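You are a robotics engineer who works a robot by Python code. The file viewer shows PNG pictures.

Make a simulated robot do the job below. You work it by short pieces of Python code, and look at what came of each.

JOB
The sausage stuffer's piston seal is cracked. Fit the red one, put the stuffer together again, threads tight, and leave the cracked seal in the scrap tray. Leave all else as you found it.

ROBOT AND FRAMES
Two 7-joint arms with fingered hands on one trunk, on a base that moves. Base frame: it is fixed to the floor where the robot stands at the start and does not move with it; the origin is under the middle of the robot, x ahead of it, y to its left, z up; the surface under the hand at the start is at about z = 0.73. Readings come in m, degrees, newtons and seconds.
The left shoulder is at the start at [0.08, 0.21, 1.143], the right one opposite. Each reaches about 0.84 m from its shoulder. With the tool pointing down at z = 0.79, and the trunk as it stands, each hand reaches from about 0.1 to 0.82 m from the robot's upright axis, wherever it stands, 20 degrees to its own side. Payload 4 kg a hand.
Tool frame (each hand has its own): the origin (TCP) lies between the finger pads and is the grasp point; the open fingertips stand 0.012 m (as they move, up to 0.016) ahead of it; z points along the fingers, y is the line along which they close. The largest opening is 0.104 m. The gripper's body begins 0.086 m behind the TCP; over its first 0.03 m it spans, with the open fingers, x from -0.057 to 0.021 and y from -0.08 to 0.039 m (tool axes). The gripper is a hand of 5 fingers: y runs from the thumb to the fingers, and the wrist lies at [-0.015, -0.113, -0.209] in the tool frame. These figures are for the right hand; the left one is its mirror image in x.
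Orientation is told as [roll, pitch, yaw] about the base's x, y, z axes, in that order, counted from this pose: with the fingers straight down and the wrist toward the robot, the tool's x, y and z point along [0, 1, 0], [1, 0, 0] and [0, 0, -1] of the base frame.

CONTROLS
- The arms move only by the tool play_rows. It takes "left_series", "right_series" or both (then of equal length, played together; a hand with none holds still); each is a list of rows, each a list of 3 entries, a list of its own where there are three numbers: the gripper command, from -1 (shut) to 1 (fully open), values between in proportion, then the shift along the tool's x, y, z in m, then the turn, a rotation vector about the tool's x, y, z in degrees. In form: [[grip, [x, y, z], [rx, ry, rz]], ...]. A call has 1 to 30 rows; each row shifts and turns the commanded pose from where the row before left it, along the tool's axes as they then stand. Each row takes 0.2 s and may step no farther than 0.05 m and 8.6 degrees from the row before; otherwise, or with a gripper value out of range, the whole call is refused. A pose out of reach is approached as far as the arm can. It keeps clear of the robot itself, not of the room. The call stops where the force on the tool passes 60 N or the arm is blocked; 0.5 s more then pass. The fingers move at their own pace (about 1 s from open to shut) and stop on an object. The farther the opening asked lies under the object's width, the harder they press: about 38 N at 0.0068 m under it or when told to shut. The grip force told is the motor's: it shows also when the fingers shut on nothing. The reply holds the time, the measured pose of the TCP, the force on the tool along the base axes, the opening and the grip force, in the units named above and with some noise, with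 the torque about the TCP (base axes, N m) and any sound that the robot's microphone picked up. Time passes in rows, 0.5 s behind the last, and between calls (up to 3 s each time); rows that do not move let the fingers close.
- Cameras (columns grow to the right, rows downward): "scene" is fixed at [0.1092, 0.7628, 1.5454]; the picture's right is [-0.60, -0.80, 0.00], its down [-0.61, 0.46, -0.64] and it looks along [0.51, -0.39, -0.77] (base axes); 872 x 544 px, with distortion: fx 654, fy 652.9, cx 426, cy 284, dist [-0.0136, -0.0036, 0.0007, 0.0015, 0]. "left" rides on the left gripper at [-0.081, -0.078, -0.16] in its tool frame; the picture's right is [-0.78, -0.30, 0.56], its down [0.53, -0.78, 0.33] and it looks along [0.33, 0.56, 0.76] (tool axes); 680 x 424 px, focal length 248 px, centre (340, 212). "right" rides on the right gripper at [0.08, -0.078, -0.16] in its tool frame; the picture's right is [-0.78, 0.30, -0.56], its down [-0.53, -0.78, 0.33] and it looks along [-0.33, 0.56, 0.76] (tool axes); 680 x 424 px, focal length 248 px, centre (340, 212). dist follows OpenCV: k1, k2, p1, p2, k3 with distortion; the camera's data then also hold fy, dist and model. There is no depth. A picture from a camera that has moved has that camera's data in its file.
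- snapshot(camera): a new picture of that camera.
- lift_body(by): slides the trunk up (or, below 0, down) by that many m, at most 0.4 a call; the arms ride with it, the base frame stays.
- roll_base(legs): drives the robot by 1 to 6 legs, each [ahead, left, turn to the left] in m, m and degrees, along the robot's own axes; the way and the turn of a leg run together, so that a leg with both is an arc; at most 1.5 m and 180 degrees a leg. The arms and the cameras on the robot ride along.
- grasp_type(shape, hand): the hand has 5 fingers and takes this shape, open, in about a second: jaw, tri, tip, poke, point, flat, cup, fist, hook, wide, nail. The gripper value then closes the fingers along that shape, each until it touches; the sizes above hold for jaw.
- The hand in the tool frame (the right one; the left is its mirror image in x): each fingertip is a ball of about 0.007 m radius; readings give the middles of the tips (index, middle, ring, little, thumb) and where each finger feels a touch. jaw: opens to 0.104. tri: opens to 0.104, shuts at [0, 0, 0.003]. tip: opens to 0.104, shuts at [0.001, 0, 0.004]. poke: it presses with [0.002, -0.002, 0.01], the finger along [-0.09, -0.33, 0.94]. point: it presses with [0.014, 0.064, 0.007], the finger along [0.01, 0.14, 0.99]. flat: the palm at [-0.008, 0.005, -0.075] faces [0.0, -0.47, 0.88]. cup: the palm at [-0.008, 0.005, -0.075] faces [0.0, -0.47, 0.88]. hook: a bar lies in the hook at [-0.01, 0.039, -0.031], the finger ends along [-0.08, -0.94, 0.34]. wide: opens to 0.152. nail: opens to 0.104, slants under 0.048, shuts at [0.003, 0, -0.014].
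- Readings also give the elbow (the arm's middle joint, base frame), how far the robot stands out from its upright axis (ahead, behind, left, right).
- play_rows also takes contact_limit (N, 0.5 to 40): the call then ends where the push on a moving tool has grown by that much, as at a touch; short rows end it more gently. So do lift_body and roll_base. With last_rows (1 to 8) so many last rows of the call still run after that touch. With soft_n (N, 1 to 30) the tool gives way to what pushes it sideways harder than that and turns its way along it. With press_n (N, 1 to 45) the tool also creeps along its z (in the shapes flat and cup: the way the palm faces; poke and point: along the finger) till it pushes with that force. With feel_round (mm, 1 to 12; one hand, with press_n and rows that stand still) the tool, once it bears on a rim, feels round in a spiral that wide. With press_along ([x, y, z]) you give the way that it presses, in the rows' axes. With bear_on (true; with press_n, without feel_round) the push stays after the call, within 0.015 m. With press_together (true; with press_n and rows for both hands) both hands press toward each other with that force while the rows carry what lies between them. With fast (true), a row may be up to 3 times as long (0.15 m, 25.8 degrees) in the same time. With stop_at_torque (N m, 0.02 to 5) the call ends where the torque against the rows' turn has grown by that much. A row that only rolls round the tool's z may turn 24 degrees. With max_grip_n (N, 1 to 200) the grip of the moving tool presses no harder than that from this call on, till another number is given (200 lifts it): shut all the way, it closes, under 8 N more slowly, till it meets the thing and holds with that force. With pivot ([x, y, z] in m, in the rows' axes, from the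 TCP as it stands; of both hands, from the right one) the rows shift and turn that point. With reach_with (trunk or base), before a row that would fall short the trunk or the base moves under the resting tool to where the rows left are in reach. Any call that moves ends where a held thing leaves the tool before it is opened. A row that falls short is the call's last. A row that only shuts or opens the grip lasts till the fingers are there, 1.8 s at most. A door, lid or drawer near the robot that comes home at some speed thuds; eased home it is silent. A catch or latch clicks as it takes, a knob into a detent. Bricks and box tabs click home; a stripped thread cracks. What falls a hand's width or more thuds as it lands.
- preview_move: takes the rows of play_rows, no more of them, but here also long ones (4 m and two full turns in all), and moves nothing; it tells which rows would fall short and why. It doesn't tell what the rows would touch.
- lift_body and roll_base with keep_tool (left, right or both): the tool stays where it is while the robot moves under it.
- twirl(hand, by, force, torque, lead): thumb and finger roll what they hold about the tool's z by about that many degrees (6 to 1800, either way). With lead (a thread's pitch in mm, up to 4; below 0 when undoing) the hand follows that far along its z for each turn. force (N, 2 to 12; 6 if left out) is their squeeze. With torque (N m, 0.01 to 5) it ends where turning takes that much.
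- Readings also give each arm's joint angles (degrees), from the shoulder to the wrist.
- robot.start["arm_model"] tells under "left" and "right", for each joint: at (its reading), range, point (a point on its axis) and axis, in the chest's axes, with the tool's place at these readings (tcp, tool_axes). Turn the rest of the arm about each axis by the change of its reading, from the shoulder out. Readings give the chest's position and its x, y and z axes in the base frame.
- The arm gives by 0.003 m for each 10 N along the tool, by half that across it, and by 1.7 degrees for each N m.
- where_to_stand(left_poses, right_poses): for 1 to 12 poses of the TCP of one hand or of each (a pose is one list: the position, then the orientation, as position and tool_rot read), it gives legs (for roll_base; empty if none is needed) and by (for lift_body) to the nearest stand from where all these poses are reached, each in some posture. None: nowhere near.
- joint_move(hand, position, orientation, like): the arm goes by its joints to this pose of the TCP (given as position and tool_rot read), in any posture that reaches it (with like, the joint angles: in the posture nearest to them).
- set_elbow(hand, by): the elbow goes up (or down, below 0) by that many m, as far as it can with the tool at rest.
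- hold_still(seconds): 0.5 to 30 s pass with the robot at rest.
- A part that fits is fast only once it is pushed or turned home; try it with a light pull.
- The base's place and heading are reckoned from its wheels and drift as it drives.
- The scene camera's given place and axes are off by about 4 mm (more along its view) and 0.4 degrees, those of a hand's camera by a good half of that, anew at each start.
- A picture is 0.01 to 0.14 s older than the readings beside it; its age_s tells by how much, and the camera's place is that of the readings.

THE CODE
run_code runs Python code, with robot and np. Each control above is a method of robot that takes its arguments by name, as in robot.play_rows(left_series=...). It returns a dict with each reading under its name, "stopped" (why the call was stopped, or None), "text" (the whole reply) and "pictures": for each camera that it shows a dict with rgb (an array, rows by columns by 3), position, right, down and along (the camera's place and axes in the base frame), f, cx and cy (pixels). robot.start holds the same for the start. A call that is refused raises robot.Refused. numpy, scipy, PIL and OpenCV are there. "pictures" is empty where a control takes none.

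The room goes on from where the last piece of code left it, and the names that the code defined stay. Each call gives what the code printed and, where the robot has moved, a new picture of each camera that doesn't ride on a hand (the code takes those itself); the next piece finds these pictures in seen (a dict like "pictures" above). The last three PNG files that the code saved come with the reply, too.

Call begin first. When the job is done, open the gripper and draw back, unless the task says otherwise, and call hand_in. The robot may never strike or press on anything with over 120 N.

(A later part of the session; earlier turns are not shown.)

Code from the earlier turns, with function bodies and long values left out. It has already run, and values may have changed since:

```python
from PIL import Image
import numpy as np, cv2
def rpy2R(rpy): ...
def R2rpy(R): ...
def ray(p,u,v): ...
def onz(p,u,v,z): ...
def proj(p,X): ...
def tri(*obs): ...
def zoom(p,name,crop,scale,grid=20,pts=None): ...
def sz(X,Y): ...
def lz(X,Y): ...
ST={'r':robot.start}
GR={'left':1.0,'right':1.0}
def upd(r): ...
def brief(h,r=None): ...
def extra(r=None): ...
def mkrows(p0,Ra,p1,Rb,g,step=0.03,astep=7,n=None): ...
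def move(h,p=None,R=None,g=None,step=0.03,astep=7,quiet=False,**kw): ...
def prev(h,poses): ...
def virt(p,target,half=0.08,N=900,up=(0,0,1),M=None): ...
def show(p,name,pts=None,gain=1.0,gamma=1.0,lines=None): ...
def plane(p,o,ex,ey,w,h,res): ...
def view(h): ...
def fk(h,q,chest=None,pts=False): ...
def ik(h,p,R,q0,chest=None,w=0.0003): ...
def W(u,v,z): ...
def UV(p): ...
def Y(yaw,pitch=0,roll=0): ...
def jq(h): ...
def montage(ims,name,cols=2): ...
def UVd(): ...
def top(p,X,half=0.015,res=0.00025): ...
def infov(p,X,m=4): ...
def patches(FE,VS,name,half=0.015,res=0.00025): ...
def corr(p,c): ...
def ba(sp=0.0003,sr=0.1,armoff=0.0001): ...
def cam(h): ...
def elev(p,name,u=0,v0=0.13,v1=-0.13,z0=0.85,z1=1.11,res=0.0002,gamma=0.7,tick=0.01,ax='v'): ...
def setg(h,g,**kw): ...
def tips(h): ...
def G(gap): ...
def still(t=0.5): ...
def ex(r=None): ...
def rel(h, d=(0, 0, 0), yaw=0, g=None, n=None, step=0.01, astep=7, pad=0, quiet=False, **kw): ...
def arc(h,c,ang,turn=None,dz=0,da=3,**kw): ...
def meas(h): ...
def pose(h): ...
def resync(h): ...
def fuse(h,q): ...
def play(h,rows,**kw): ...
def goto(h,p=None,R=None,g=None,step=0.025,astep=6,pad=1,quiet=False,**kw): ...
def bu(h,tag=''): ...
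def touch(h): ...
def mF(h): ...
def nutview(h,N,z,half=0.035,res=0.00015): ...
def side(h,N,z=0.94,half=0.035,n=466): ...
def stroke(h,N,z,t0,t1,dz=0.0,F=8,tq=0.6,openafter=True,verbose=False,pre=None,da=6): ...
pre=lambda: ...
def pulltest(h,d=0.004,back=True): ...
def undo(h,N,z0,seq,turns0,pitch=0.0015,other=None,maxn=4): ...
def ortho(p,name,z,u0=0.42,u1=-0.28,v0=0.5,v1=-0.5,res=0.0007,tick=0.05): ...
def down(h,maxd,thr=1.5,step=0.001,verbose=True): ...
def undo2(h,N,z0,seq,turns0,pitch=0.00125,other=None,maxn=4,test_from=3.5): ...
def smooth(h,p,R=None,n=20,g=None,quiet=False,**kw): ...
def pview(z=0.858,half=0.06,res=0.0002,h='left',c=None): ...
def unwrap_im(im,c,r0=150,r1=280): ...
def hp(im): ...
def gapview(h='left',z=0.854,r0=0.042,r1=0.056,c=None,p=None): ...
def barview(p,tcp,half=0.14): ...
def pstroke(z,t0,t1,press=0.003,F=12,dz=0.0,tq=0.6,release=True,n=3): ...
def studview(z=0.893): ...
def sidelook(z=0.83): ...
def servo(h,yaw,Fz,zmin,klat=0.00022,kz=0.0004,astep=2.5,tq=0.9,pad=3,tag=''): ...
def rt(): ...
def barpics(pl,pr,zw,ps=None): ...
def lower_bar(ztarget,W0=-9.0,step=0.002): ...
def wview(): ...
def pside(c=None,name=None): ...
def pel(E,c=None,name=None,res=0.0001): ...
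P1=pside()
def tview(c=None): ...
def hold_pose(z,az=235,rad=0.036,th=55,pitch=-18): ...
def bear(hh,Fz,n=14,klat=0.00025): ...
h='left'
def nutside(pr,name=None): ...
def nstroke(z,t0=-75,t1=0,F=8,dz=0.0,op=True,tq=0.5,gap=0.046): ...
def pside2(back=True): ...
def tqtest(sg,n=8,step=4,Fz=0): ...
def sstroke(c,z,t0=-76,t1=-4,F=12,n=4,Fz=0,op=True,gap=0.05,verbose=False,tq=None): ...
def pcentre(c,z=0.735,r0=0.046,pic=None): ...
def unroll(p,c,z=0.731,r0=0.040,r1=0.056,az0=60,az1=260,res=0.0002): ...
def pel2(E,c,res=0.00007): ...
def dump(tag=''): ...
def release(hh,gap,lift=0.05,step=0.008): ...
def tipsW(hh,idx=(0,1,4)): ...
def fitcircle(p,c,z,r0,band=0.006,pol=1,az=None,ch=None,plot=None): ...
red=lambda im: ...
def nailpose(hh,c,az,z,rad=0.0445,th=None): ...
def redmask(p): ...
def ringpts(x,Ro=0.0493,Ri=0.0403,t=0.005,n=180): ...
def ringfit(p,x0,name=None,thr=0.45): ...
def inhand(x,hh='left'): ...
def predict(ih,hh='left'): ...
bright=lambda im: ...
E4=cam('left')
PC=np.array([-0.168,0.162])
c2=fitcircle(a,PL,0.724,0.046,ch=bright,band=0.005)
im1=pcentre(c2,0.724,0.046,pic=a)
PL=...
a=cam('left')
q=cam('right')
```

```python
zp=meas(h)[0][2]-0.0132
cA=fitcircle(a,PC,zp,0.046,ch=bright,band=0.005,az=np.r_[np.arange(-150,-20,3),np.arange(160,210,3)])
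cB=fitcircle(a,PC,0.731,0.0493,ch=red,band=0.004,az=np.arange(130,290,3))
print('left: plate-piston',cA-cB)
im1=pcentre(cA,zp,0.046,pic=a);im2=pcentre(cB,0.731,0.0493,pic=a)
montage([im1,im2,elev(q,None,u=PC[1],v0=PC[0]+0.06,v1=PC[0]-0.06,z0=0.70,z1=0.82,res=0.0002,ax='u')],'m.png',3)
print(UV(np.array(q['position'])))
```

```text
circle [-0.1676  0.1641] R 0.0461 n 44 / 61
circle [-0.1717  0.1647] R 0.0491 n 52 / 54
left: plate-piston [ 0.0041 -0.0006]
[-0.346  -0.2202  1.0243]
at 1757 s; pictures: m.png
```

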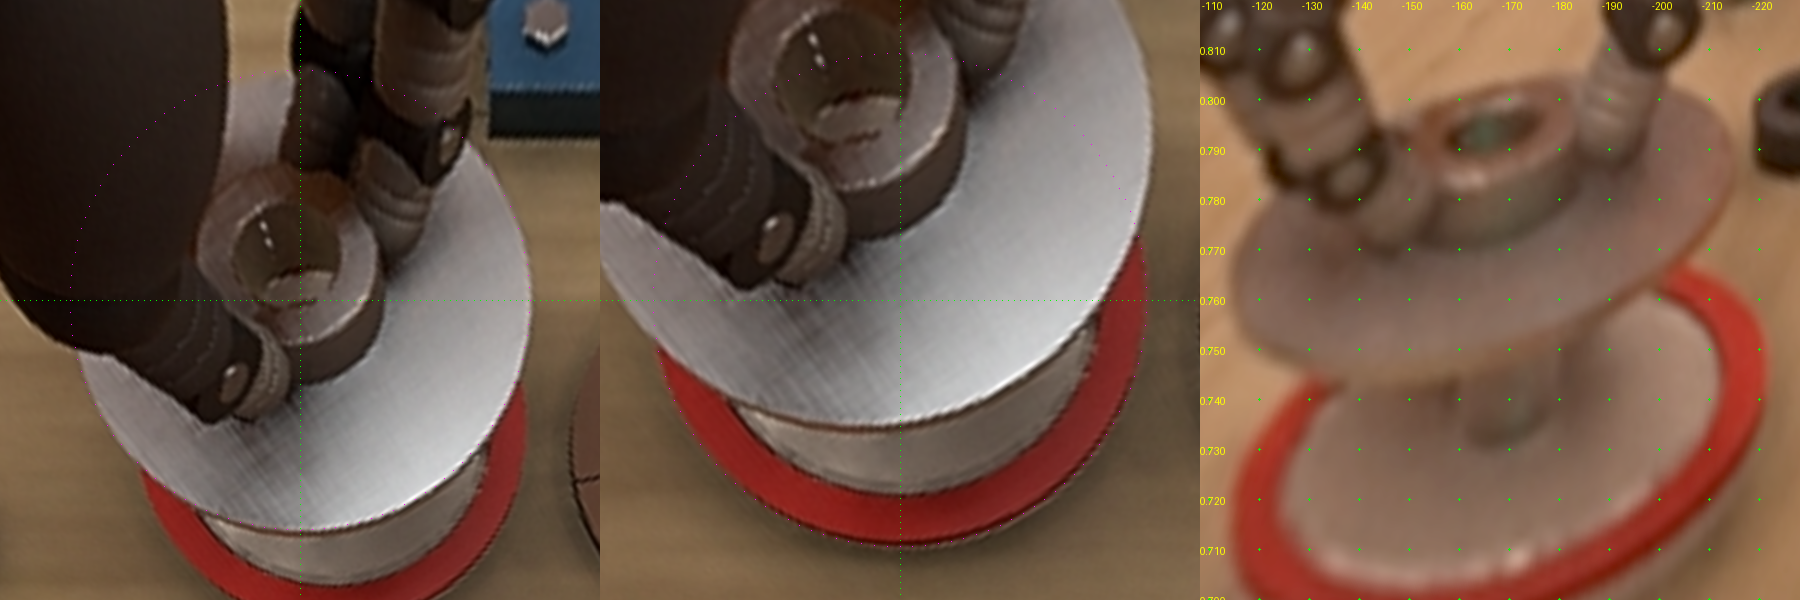

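```python
def softdown(hh,zt,thr=2.0,step=0.002,W0=0,k=0.0006):
    rel(hh,(0,0,0),n=1,pad=3,quiet=True)
    while pose(hh)[0][2]>zt+0.0003:
        f=mF(hh);dz=-min(step,pose(hh)[0][2]-zt)
        r=rel(hh,(k*f[0] if abs(f[0])>0.5 else 0,k*f[1] if abs(f[1])>0.5 else 0,dz),n=1,pad=3,quiet=True)
        if r['stopped']: return False
        print('  ',UV(pose(hh)[0]),mF(hh))
        if mF(hh)[2]-W0>thr: return False
    return True
rel(h,(-0.0035,0.0005,0),n=1,pad=2,quiet=True)
ok=softdown(h,0.776,W0=-0.9,thr=1.8)
if ok: ok=softdown(h,0.752,W0=-0.9,thr=1.8,step=0.004)
if ok: ok=softdown(h,0.745,W0=-0.9,thr=2.5,step=0.001)
dump()
a=cam('left');q=cam('right')
montage([virt(a,W(*PC,0.745),half=0.06,N=700)['rgb'],virt(q,W(*PC,0.745),half=0.06,N=700)['rgb']],'m.png',2)
```

```text
[-0.1715  0.1627  0.7887] [-0.21 -0.07 -0.69]
   [-0.1714  0.1627  0.7866] [-0.1   0.07 -0.92]
   [-0.1714  0.1626  0.7846] [ 0.38  0.04 -0.26]
   [-0.1714  0.1626  0.7825] [ 0.04  0.13 -0.91]
   [-0.1714  0.1626  0.7806] [ 0.52 -0.19 -0.85]
   [-0.1709  0.1629  0.7787] [-0.14 -0.06 -1.28]
   [-0.1709  0.1629  0.7767] [ 0.03  0.04 -0.75]
   [-0.171   0.1629  0.776 ] [ 0.37 -0.05 -0.76]
   [-0.171   0.1627  0.772 ] [ 0.35  0.15 -0.85]
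   [-0.1709  0.1627  0.768 ] [-0.11  0.12 -0.79]
   [-0.171   0.1627  0.7639] [ 0.17 -0.31 -0.65]
   [-0.171   0.1626  0.7598] [ 0.09  0.49 -1.04]
   [-0.1711  0.1626  0.7558] [ 0.09 -0.09 -1.19]
   [-0.1711  0.1625  0.752 ] [ 0.46  0.31 -0.98]
   [-0.171   0.1625  0.751 ] [ 0.06  0.01 -0.95]
   [-0.1708  0.1625  0.7502] [ 0.19 -0.28 -0.59]
   [-0.1707  0.1626  0.7494] [ 0.62 -0.42  0.58]
   [-0.1703  0.1626  0.7484] [ 0.15 -1.02  3.09]
 th -30.0 [-0.1695  0.1621  0.7495] F [ 0.15 -1.02  3.09] Mz 0.01 gf 12.8 tips [[-9, 17, 3], [8, 19, 3], [0, -22, 3]] touch [[-6, 12, 3], [6, 14, 3], [0, -16, 2]] R [0.0, 0.3, -0.3] 0.04
at 1777 s; pictures: scene, m.png
```

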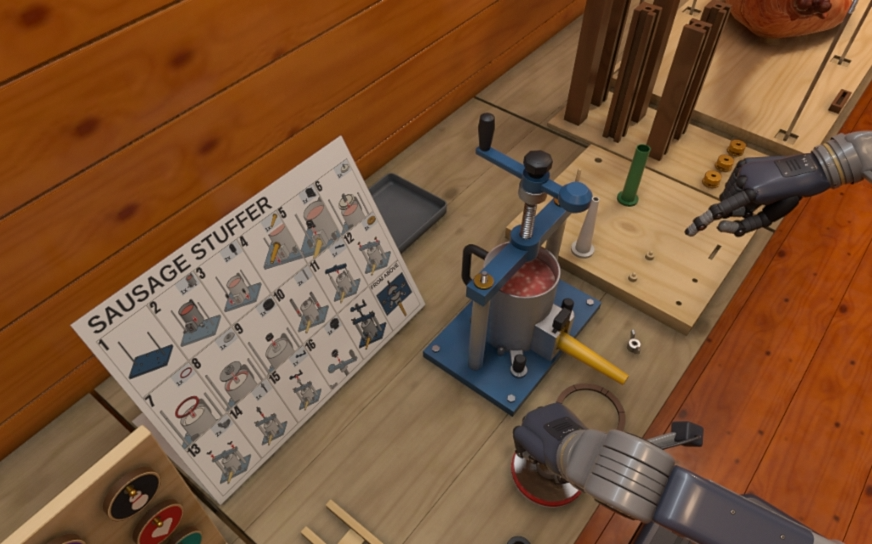

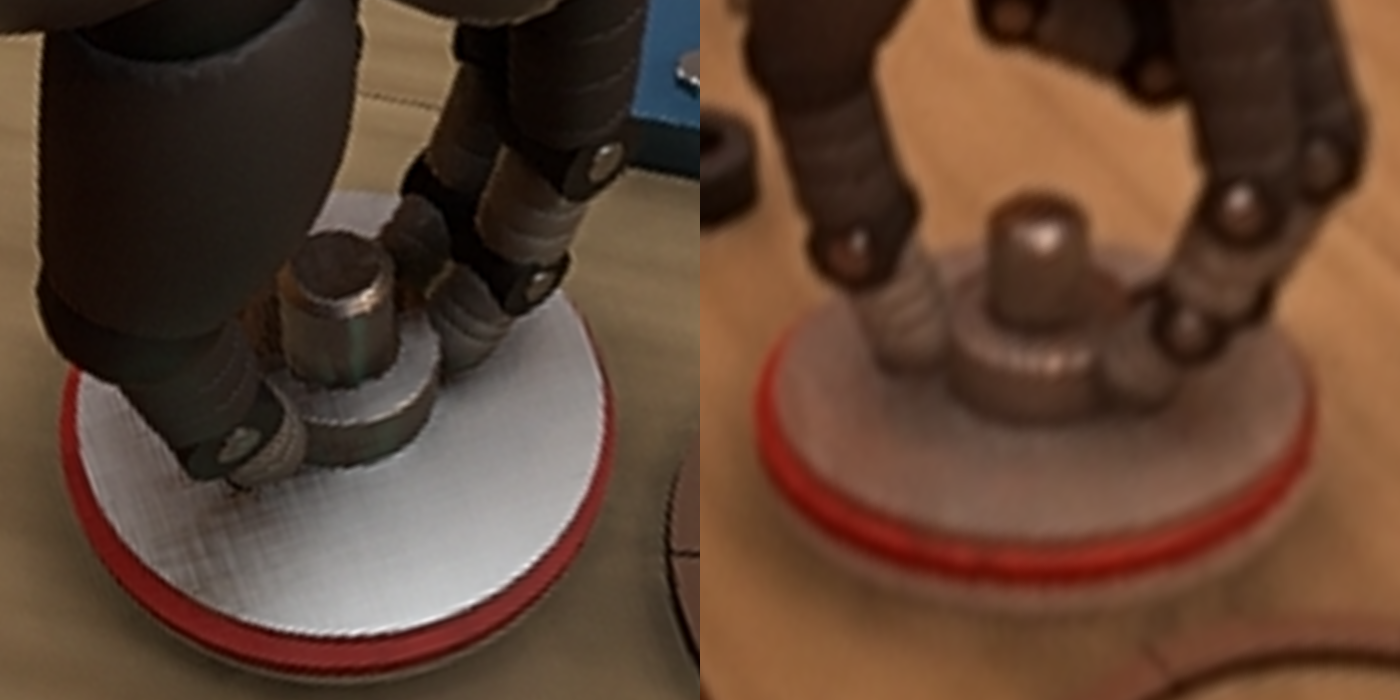

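```python
PC=np.array([-0.1705,0.1625])
release(h,0.052,0.055)
CO=np.array([-0.197,0.2738])
goto(h,W(*CO,0.80),Y(-30),quiet=True)
goto(h,W(*CO,0.765),Y(-30),quiet=True)
a=cam('left');c2=fitcircle(a,CO,0.7335,0.016,ch=lambda im:im[...,0],pol=-1,band=0.004,az=np.arange(-100,100,4));im1=pcentre(c2,0.7335,0.016,pic=a)
if np.linalg.norm(c2-CO)<0.005: CO=c2+np.array([0.0005,-0.0018])
goto(h,W(*CO,0.7325),Y(-30),quiet=True,contact_limit=2.5)
setg(h,-1,max_grip_n=14);still(1.0);dump()
rel(h,(0,0,0.01),step=0.004,pad=2,quiet=True);dump()
rel(h,(0,0,0.055),step=0.015,quiet=True)
smooth(h,W(*PC,0.797),Y(-30),n=10,quiet=True)
goto(h,W(*PC,0.7865),None,step=0.006,quiet=True);dump()
a=cam('left');q=cam('right')
zc=meas(h)[0][2]+0.0012
cB=fitcircle(a,PC,0.735,0.046,ch=bright,band=0.004,az=np.arange(160,330,3))
cA=fitcircle(a,PC,zc,0.0098,ch=lambda im:im[...,2],pol=-1,band=0.003)
montage([im1,virt(a,W(*PC,0.775),half=0.04,N=600)['rgb'],virt(q,W(*PC,0.765),half=0.04,N=600)['rgb'],pcentre(cB,zc,0.016,pic=a),pcentre(cB,0.735,0.046,pic=a)],'m.png',3)
```

```text
circle [-0.1985  0.2744] R 0.0160 n 49 / 50
 th -30.0 [-0.1979  0.2734  0.7319] F [-0.07 -0.07  0.  ] Mz 0.01 gf 10.1 tips [[-9, 10, 4], [9, 17, 3], [0, -22, 2]] touch [[-6, 6, 4], [8, 12, 3], [1, -17, 2]] R [0.5, 0.3, -0.4] 0.03 
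 th -30.0 [-0.1987  0.2712  0.7419] F [-0.37 -0.13 -0.03] Mz -0.01 gf 9.9 tips [[-8, 9, 4], [9, 17, 4], [0, -22, 3]] touch [[-4, 5, 4], [8, 12, 4], [1, -17, 3]] R [0.0, -0.3, 0.0] 0.0 
 th -30.0 [-0.1685  0.162   0.7859] F  Mz 0.0 gf 9.6 tips [[-8, 9, 4], [9, 17, 4], [0, -22, 3]] touch [[-5, 5, 4], [8, 12, 4], [1, -17, 3]] R [0.3, 0.7, 0.0] 0.02 
circle [-0.1706  0.1633] R 0.0462 n 54 / 57
circle [-0.1694  0.165 ] R 0.0103 n 18 / 90
at 1794 s; pictures: scene, m.png
```

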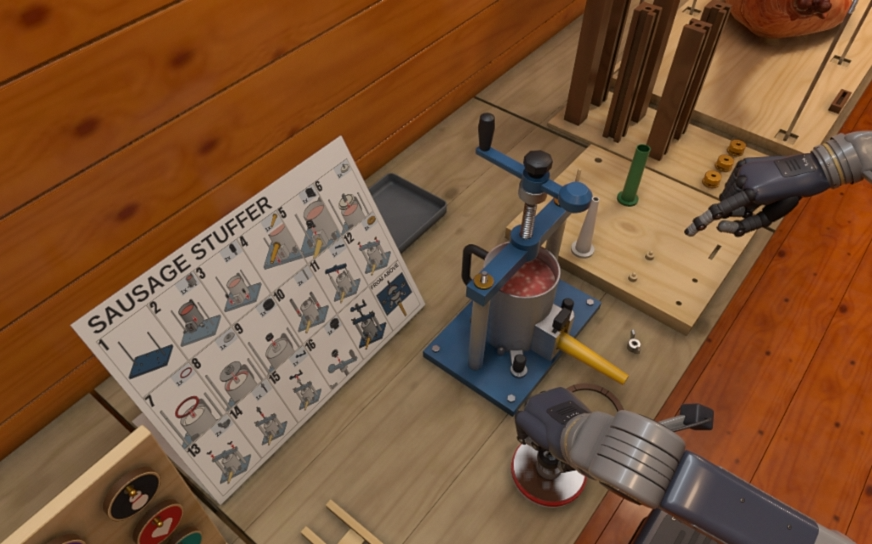

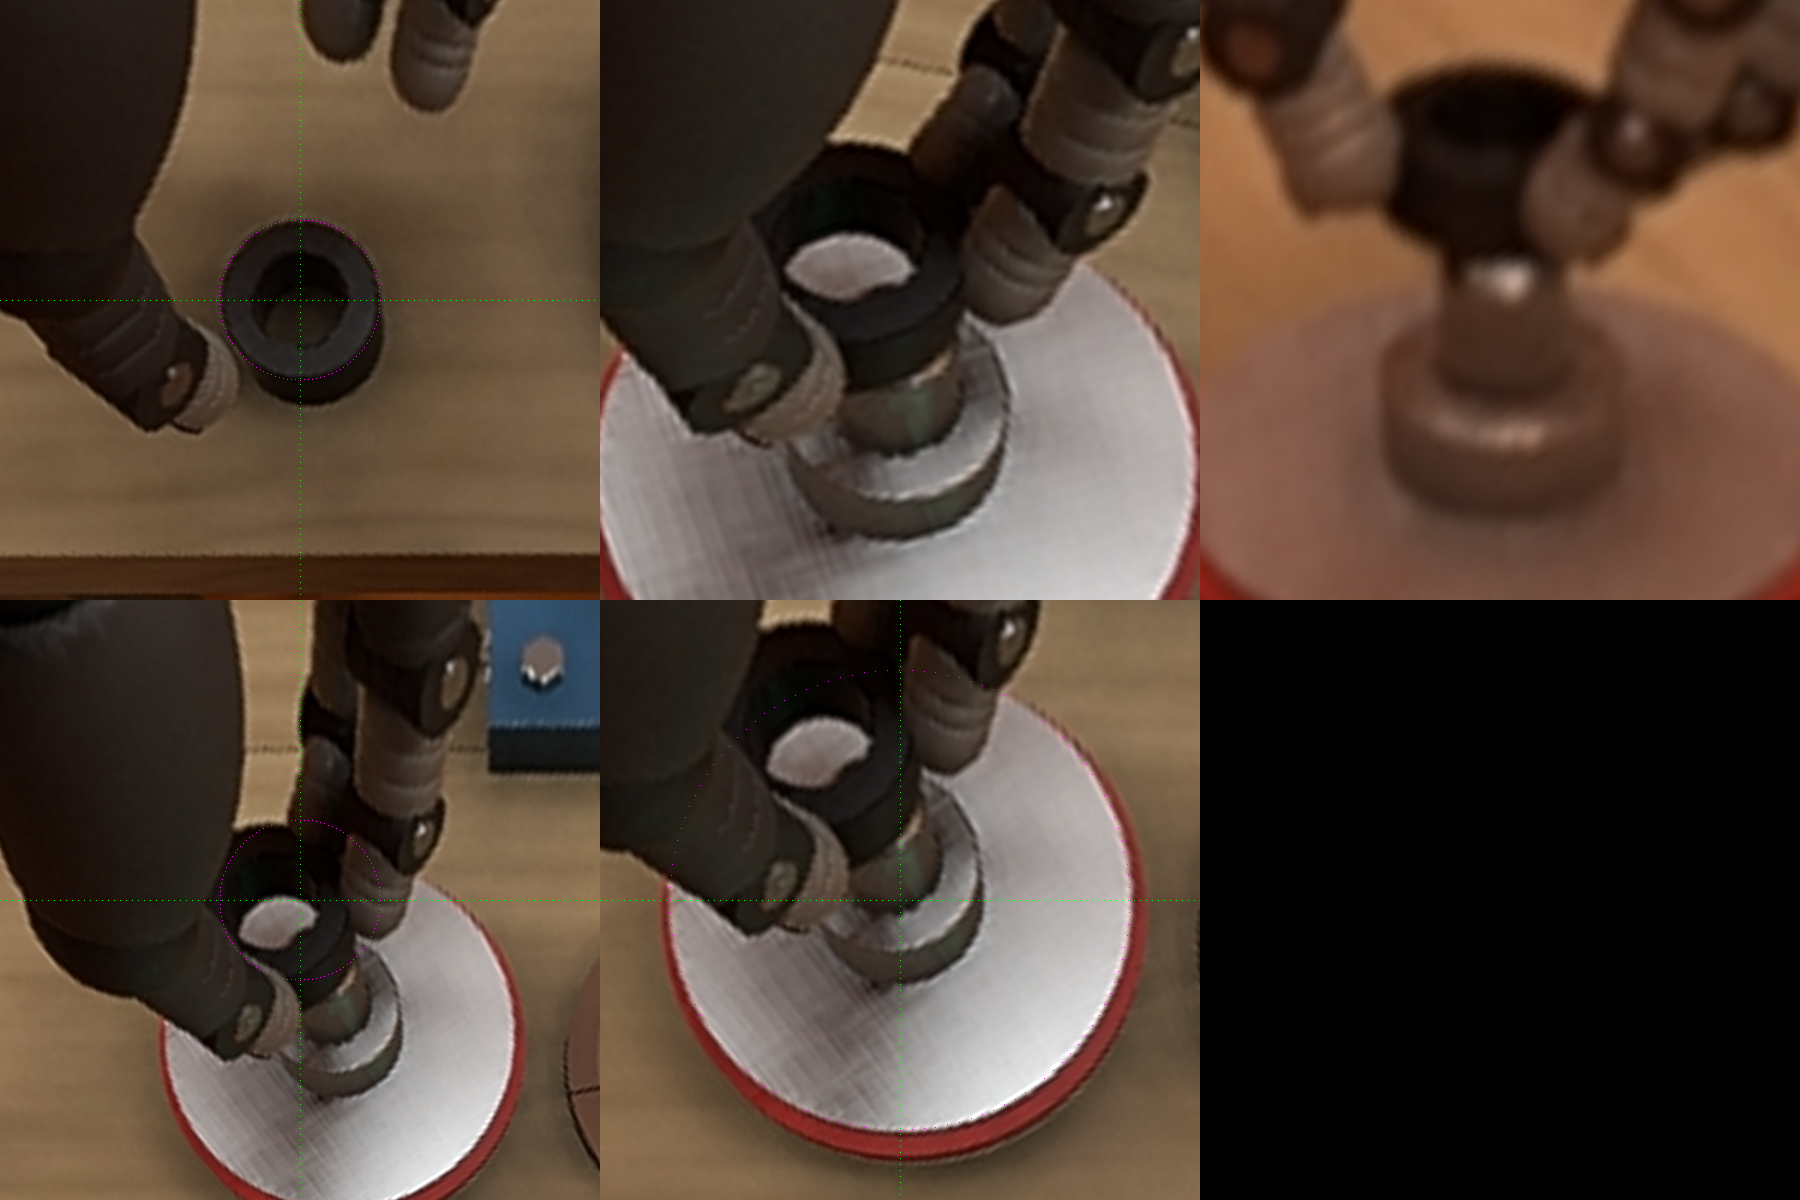

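```python
rel(h,(-0.0008,-0.0043,-0.002),n=2,pad=2,quiet=True)
a=cam('left');q=cam('right');zc=meas(h)[0][2]+0.0012
cB=fitcircle(a,PC,0.735,0.046,ch=bright,band=0.004,az=np.arange(160,330,3))
im=pcentre(cB,zc,0.016,pic=a);im=cv2.resize((255*(im[150:450,150:450]/255.)**0.55).astype(np.uint8),(750,750),interpolation=cv2.INTER_CUBIC)
montage([im,virt(q,W(*PC,0.765),half=0.04,N=750)['rgb']],'m.png',2);print(UV(pose(h)[0]))
```

```text
circle [-0.1707  0.1648] R 0.0464 n 53 / 57
[-0.171   0.1579  0.7843]
at 1795 s; pictures: scene, m.png
```

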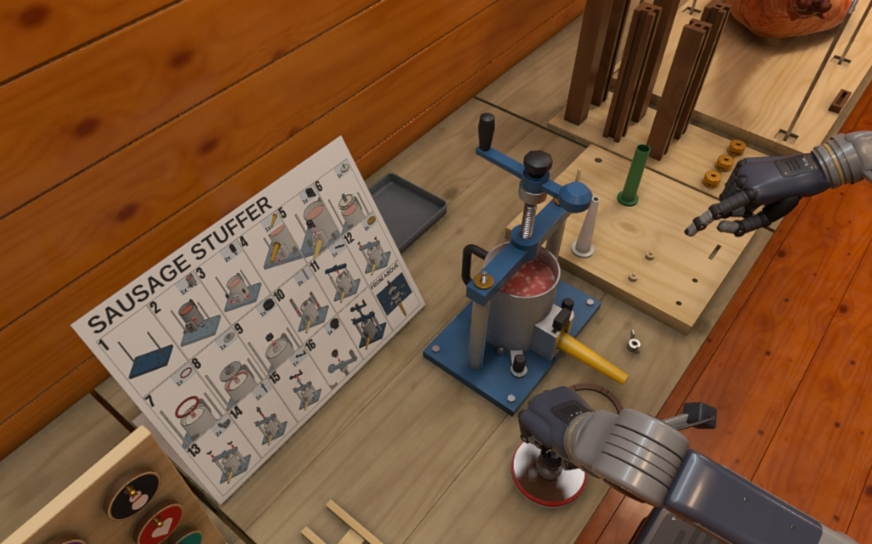

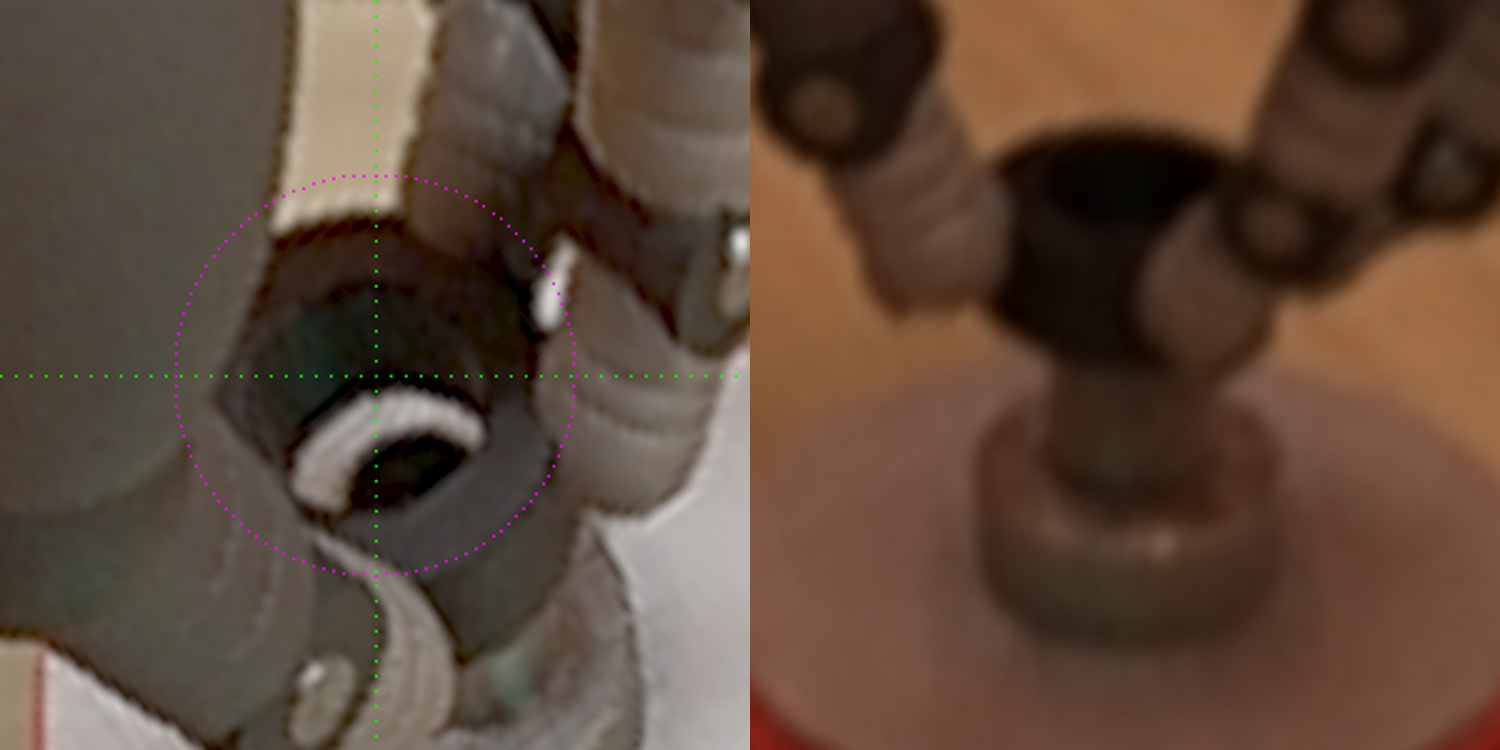

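```python
rel(h,(0.0008,0,0),n=1,pad=1,quiet=True)
ok=softdown(h,0.774,W0=-0.1,thr=2.0,step=0.0015)
if ok: ok=softdown(h,0.758,W0=-0.1,thr=3.0,step=0.0015)
dump()
a=cam('left');q=cam('right')
montage([virt(a,W(*PC,0.755),half=0.04,N=700)['rgb'],virt(q,W(*PC,0.755),half=0.04,N=700)['rgb']],'m.png',2)
```

```text
[-0.1703  0.158   0.7826] [-0.7  -0.08  0.07]
   [-0.1708  0.1581  0.7812] [-0.21 -0.53  2.13]
 th -30.0 [-0.1715  0.1586  0.7819] F [-0.21 -0.53  2.13] Mz 0.02 gf 14.3 tips [[-8, 6, 4], [10, 16, 4], [0, -22, 3]] touch [[-5, 6, 3], [9, 13, 4], [1, -16, 3]] R [0.5, 0.5, -0.2] 0.0
at 1799 s; pictures: scene, m.png
```

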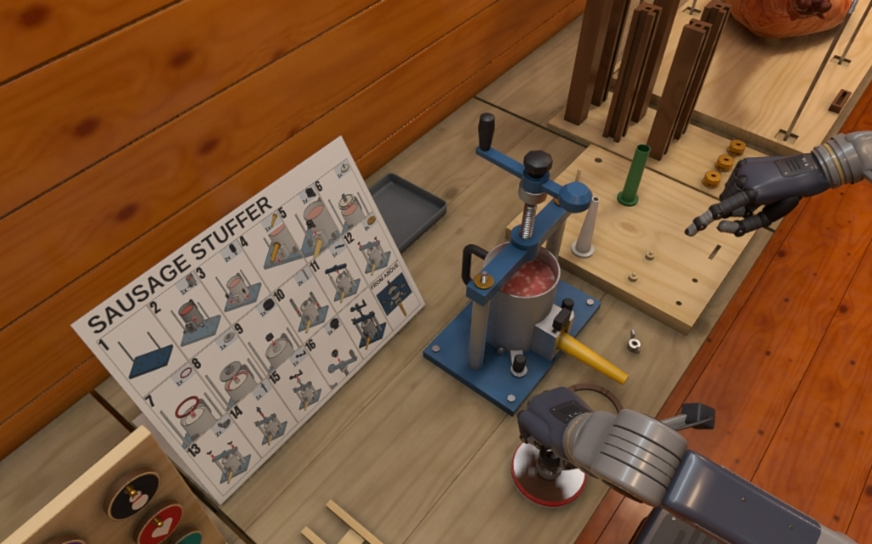

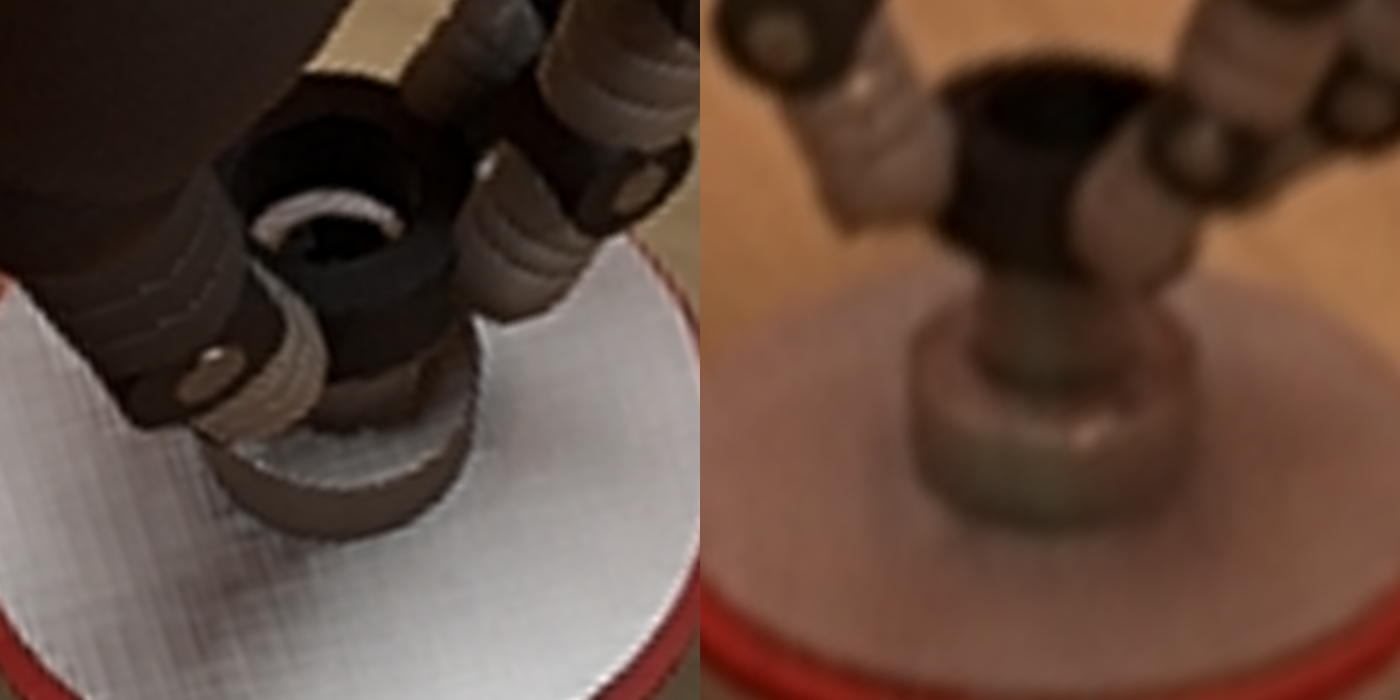

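```python
for d in [(-0.0006,-0.0008),(-0.0006,-0.0008),(-0.0006,-0.0004)]:
    rel(h,(d[0],d[1],0),n=1,pad=4,quiet=True);print(UV(pose(h)[0]),mF(h),ST['r']['left_moment'])
    if mF(h)[2]<0.6:break
if mF(h)[2]<1.0:
    ok=softdown(h,0.774,W0=-0.1,thr=2.5,step=0.001)
dump()
a=cam('left');q=cam('right')
montage([(255*(virt(a,W(*PC,0.765),half=0.03,N=700)['rgb']/255.)**0.6).astype(np.uint8),virt(q,W(*PC,0.76),half=0.04,N=700)['rgb']],'m.png',2)
```

```text
[-0.1713  0.1573  0.7811] [ 0.03 -0.35  0.94] [0.0, 0.0, 0.01]
[-0.1719  0.1565  0.781 ] [ 0.2  -0.18 -0.19] [0.01, 0.0, 0.01]
   [-0.172   0.1566  0.78  ] [0.22 0.1  0.07]
   [-0.172   0.1566  0.7792] [-0.71  0.05 -0.25]
   [-0.1725  0.1567  0.7783] [-0.2  -0.17  0.03]
   [-0.1725  0.1568  0.7775] [-0.13 -0.26  0.  ]
   [-0.1725  0.1568  0.7765] [-0.18  0.17 -0.1 ]
   [-0.1724  0.1569  0.7755] [-0.13  0.07 -0.02]
   [-0.1724  0.1569  0.7746] [ 0.22  0.36 -0.47]
   [-0.1725  0.157   0.774 ] [ 0.28 -0.3   0.06]
 th -30.0 [-0.1731  0.1576  0.7744] F [ 0.28 -0.3   0.06] Mz 0.0 gf 10.4 tips [[-9, 6, 4], [10, 18, 4], [0, -22, 3]] touch [[-5, 7, 4], [9, 13, 3], [1, -14, 3]] R [0.3, -0.3, -1.1] 0.04
at 1810 s; pictures: scene, m.png
```

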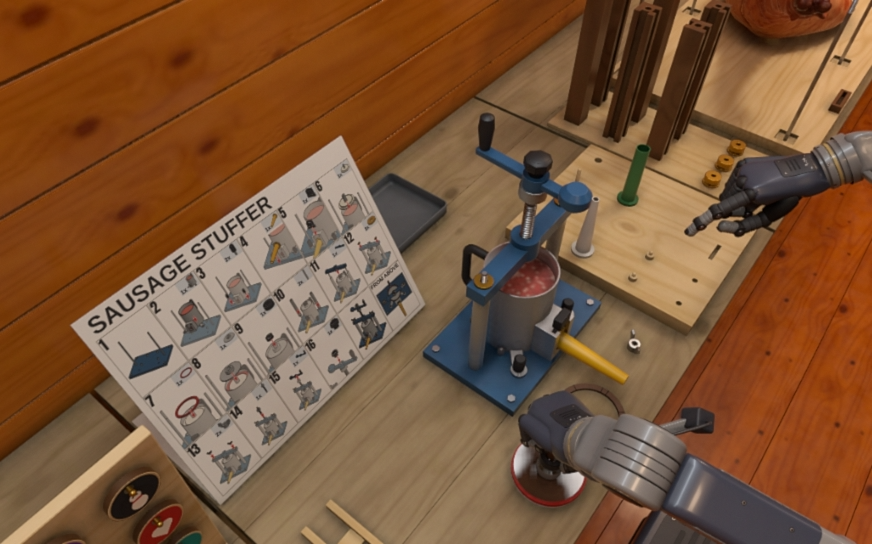

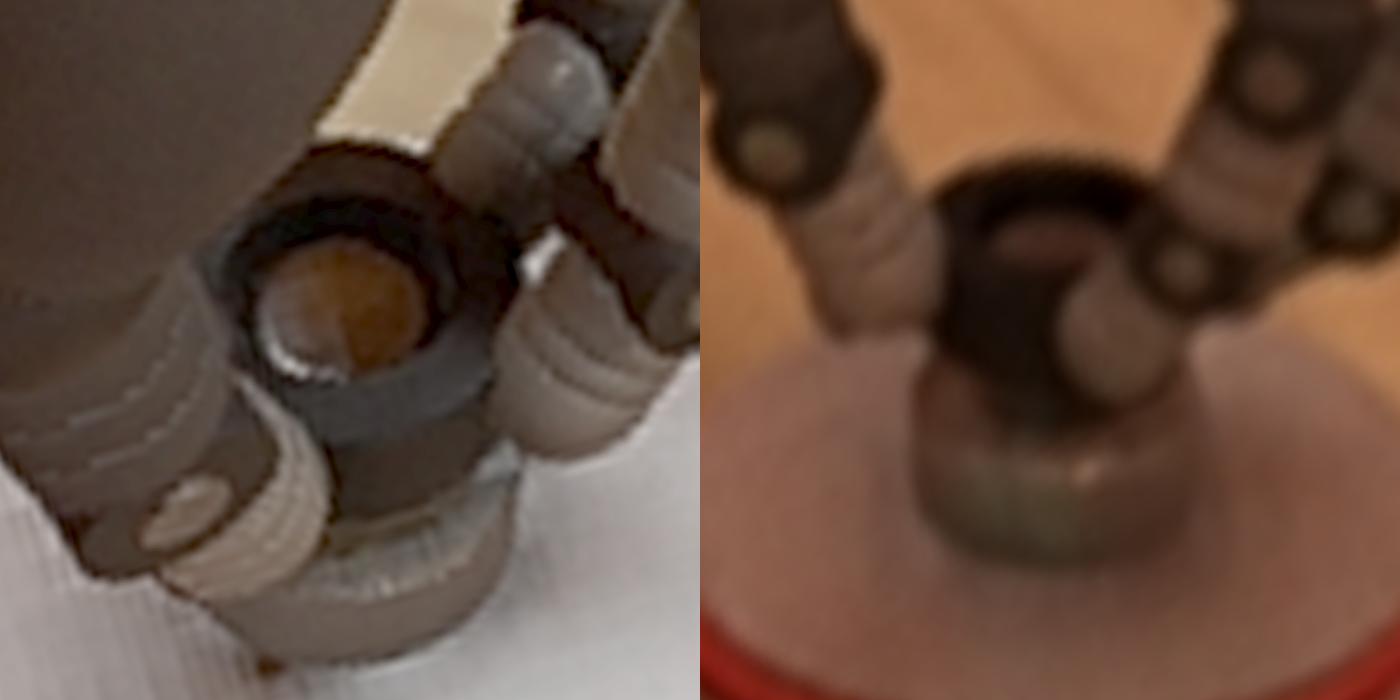

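```python
def snd(r=None):
    r=r or ST['r'];L=[l for l in r['text'].split('\n') if any(w in l.lower() for w in ('sound','heard','click','crack','thud','microphone'))]
    return L or ''
ok=softdown(h,0.766,W0=-0.1,thr=2.5,step=0.002)
for i in range(14):
    f=mF(h);r=rel(h,(0.0003*f[0] if abs(f[0])>0.7 else 0,0.0003*f[1] if abs(f[1])>0.7 else 0,-0.0008),n=1,pad=3,quiet=True)
    print('%.4f'%pose(h)[0][2],'%.4f'%meas(h)[0][2],mF(h),r['left_gripper_force'],[None if t is None else round(t[2]*1000) for t in touch(h)],snd(),r['stopped'] or '')
    if mF(h)[2]>9 or r['stopped']:break
dump()
a=cam('left');q=cam('right')
montage([(255*(virt(a,W(*PC,0.757),half=0.03,N=700)['rgb']/255.)**0.6).astype(np.uint8),virt(q,W(*PC,0.757),half=0.04,N=700)['rgb']],'m.png',2)
```

```text
[-0.1725  0.157   0.772 ] [0.24 0.1  0.  ]
   [-0.1725  0.1569  0.77  ] [-0.05  0.14  0.14]
   [-0.1725  0.1569  0.7679] [ 0.01 -0.01  0.24]
   [-0.1724  0.1569  0.766 ] [ 0.3   0.59 -0.08]
0.7653 0.7657 [-0.2  -0.03  0.13] 9.6 [4, 2, None, None, 3]  
0.7644 0.7639 [-0.16  0.14  0.12] 9.9 [3, 4, None, None, 3]  
0.7636 0.7634 [-0.24  0.06  0.74] 13.4 [3, 3, None, None, 2]  
0.7628 0.7635 [-0.06  0.04  3.36] 14.4 [2, 4, None, None, 2] ['heard: snap'] 
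0.7620 0.7635 [-0.    0.36  2.95] 13.8 [3, 4, None, None, 2]  
0.7612 0.7633 [-1.34  0.31  5.56] 13.9 [3, 4, None, None, 1]  
0.7605 0.7630 [0.24 0.36 6.39] 14.1 [4, 3, None, None, 2]  
0.7598 0.7630 [-0.1   0.67  6.85] 13.6 [3, 3, None, None, 2]  
0.7591 0.7628 [-1.15 -0.42  8.67] 14.0 [2, 3, None, None, 2]  
0.7584 0.7627 [-0.83  0.28  8.95] 13.8 [3, 3, None, None, 2]  
0.7577 0.7625 [-1.25  0.24 10.5 ] 13.9 [3, 3, None, None, 3]  
 th -29.9 [-0.173   0.1577  0.7625] F [-1.25  0.24 10.5 ] Mz 0.0 gf 13.9 tips [[-8, 7, 3], [9, 18, 4], [1, -20, 2]] touch [[-4, 6, 3], [9, 14, 3], [2, -15, 3]] R [-0.5, 0.4, 0.7] -0.02
at 1825 s; pictures: scene, m.png
```

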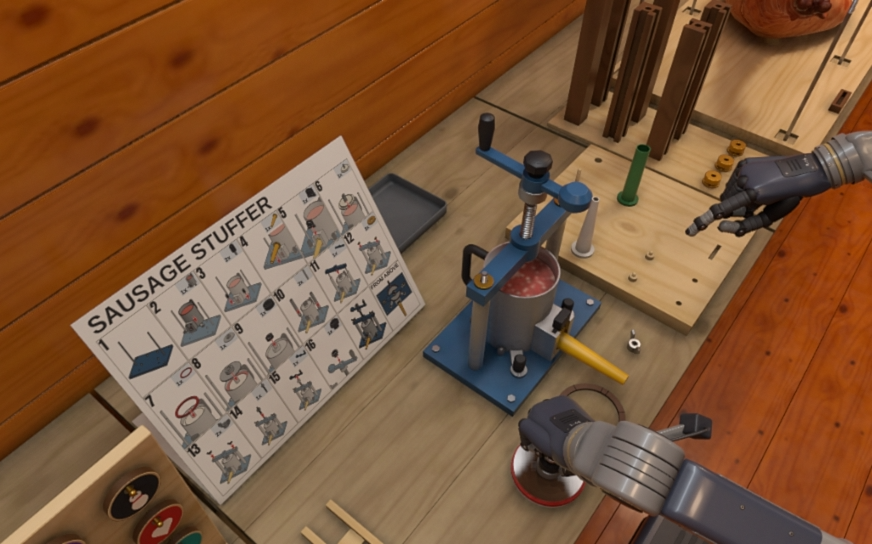

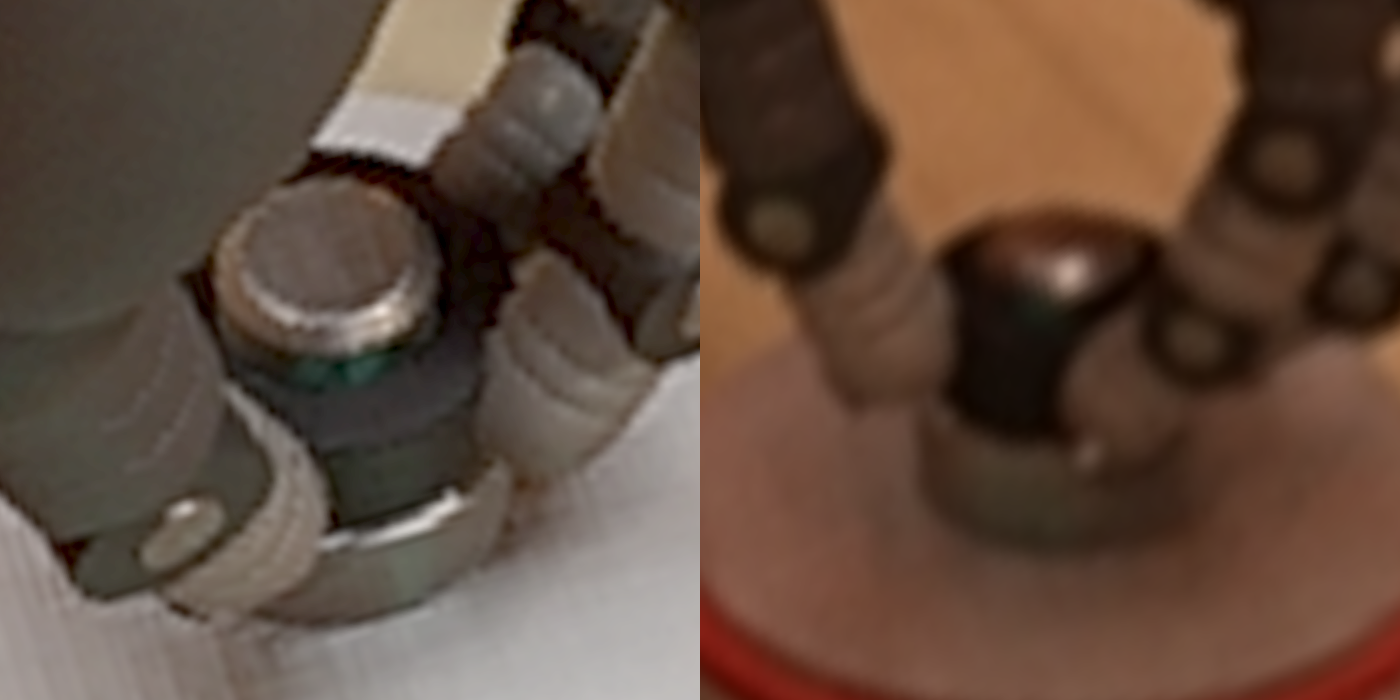

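```python
rel(h,(0,0,0.004),n=2,pad=2,quiet=True);dump()
release(h,0.054,0.04)
PC=np.array([-0.1705,0.1625])
E5=pside2(back=False)
montage([pel2(P1,(-0.155,0.113),0.00008),pel2(E5,(PC[0],PC[1]-0.003),0.00008)],'m.png',2)
show(virt(E5,W(*PC,0.74),half=0.065,N=1300,M=900),'e.png',gamma=0.75)
```

```text
th -29.9 [-0.1734  0.1576  0.763 ] F [0.16 0.14 5.16] Mz 0.02 gf 14.3 tips [[-8, 7, 3], [9, 18, 4], [1, -20, 2]] touch [[-4, 7, 3], [9, 15, 3], [2, -14, 3]] R [0.0, -0.2, 0.5] -0.02 
at 1836 s; pictures: scene, m.png, e.png
```

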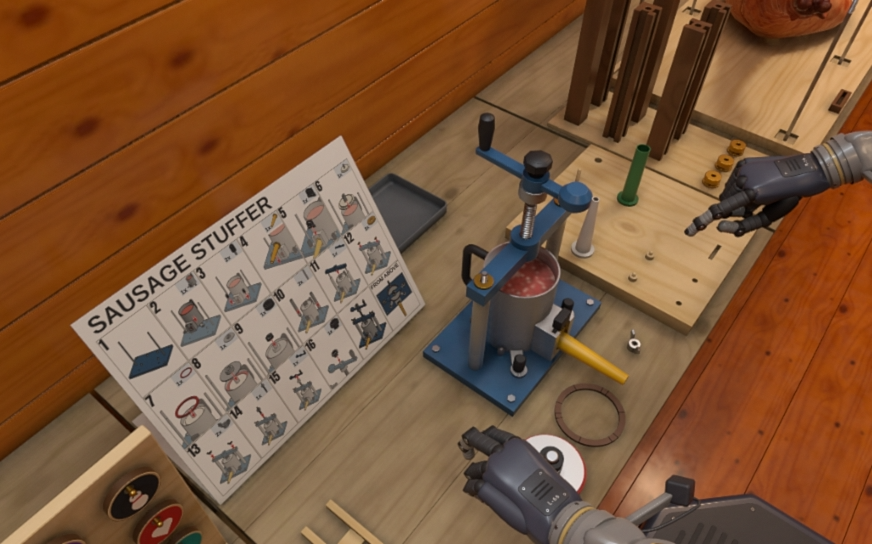

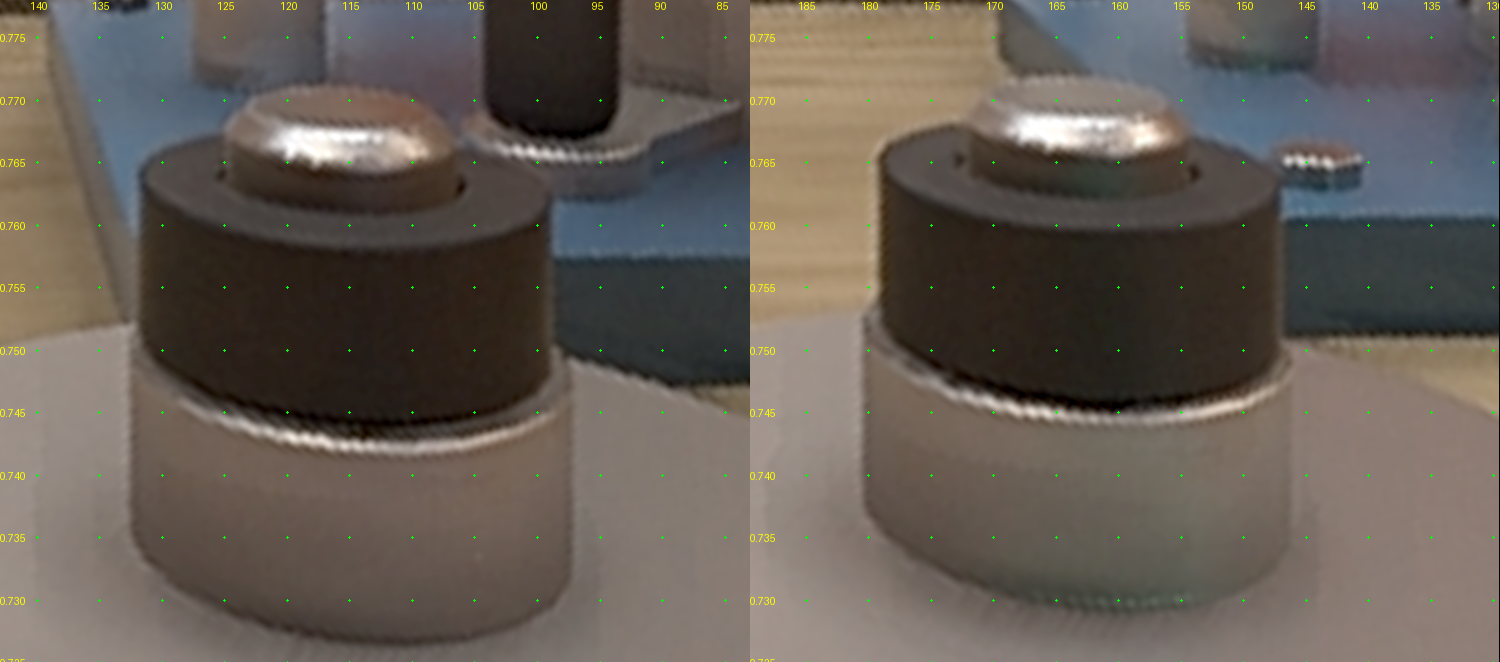

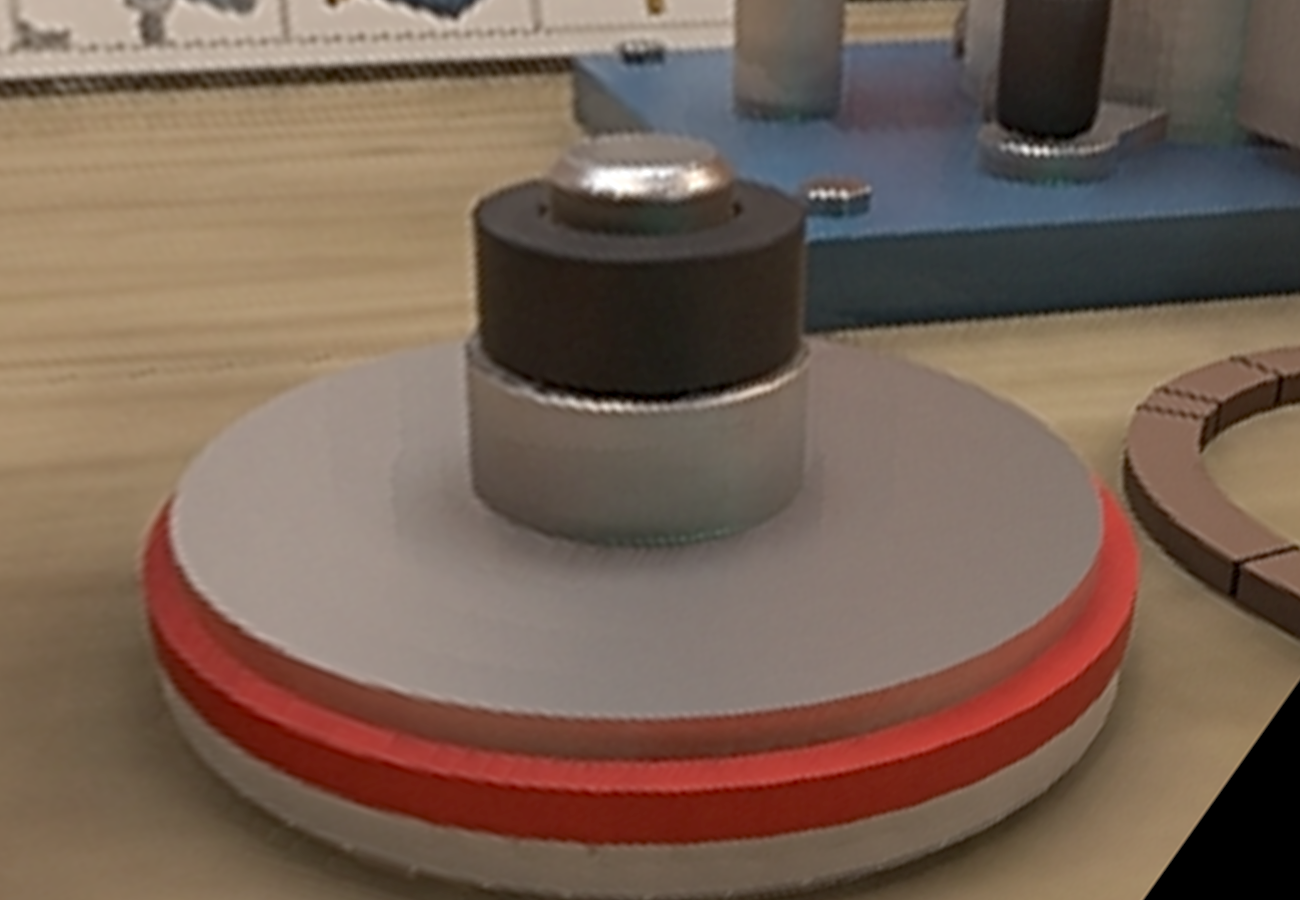

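```python
upd(robot.lift_body(by=0.10));resync('left');resync('right');print(ST['r']['chest position'])
upd(robot.grasp_type(shape='tri',hand='right'));GR['right']=1;resync('right');resync('left')
bu('left');bu('right')
goto('right',W(-0.12,-0.15,1.11),Y(0),g=G(0.042),quiet=True)
goto('right',W(0.0005,0.0005,1.11),Y(0),quiet=True)
goto('left',W(-0.10,0.15,0.99),Y(-8,-40),quiet=True,g=G(0.05))
pl=cam('left');pr=cam('right')
im=top(pr,W(0,0,1.061),0.04,0.00015);n=im.shape[0];im[n//2,::6]=(0,255,0);im[::6,n//2]=(0,255,0)
elev(pl,'e.png',z0=0.85,z1=1.13,res=0.00025);Image.fromarray(im).save('m.png');jq('left');jq('right')
```

```text
[-0.029, 0.1182, 1.2828]
 l uvz [-0.1356  0.2578  0.9303] d [0. 0. 0.] rp [  0.2 -30. ] th -10.0 F [ 0.3 -0.1  0.2] M [-0.02  0.01 -0.02] gap 0.054 gf 0.1 
 r uvz [-0.2007 -0.1984  0.9995] d [0. 0. 0.] rp [  0.1 -20.2] th 40.2 F [-0.3  0.5  0.2] M [ 0.02 -0.03  0.02] gap 0.0966 gf 0.1 
  q [6.5, -20.1, 1.4, 119.5, 36.7, -27.7, -36.4] elbow [-0.607   0.1532  1.0096]
  q [-46.7, 58.3, 23.3, 77.9, -36.0, -95.0, 12.2] elbow [-0.324  -0.0638  1.1094]
at 1845 s; pictures: scene, e.png, m.png
```

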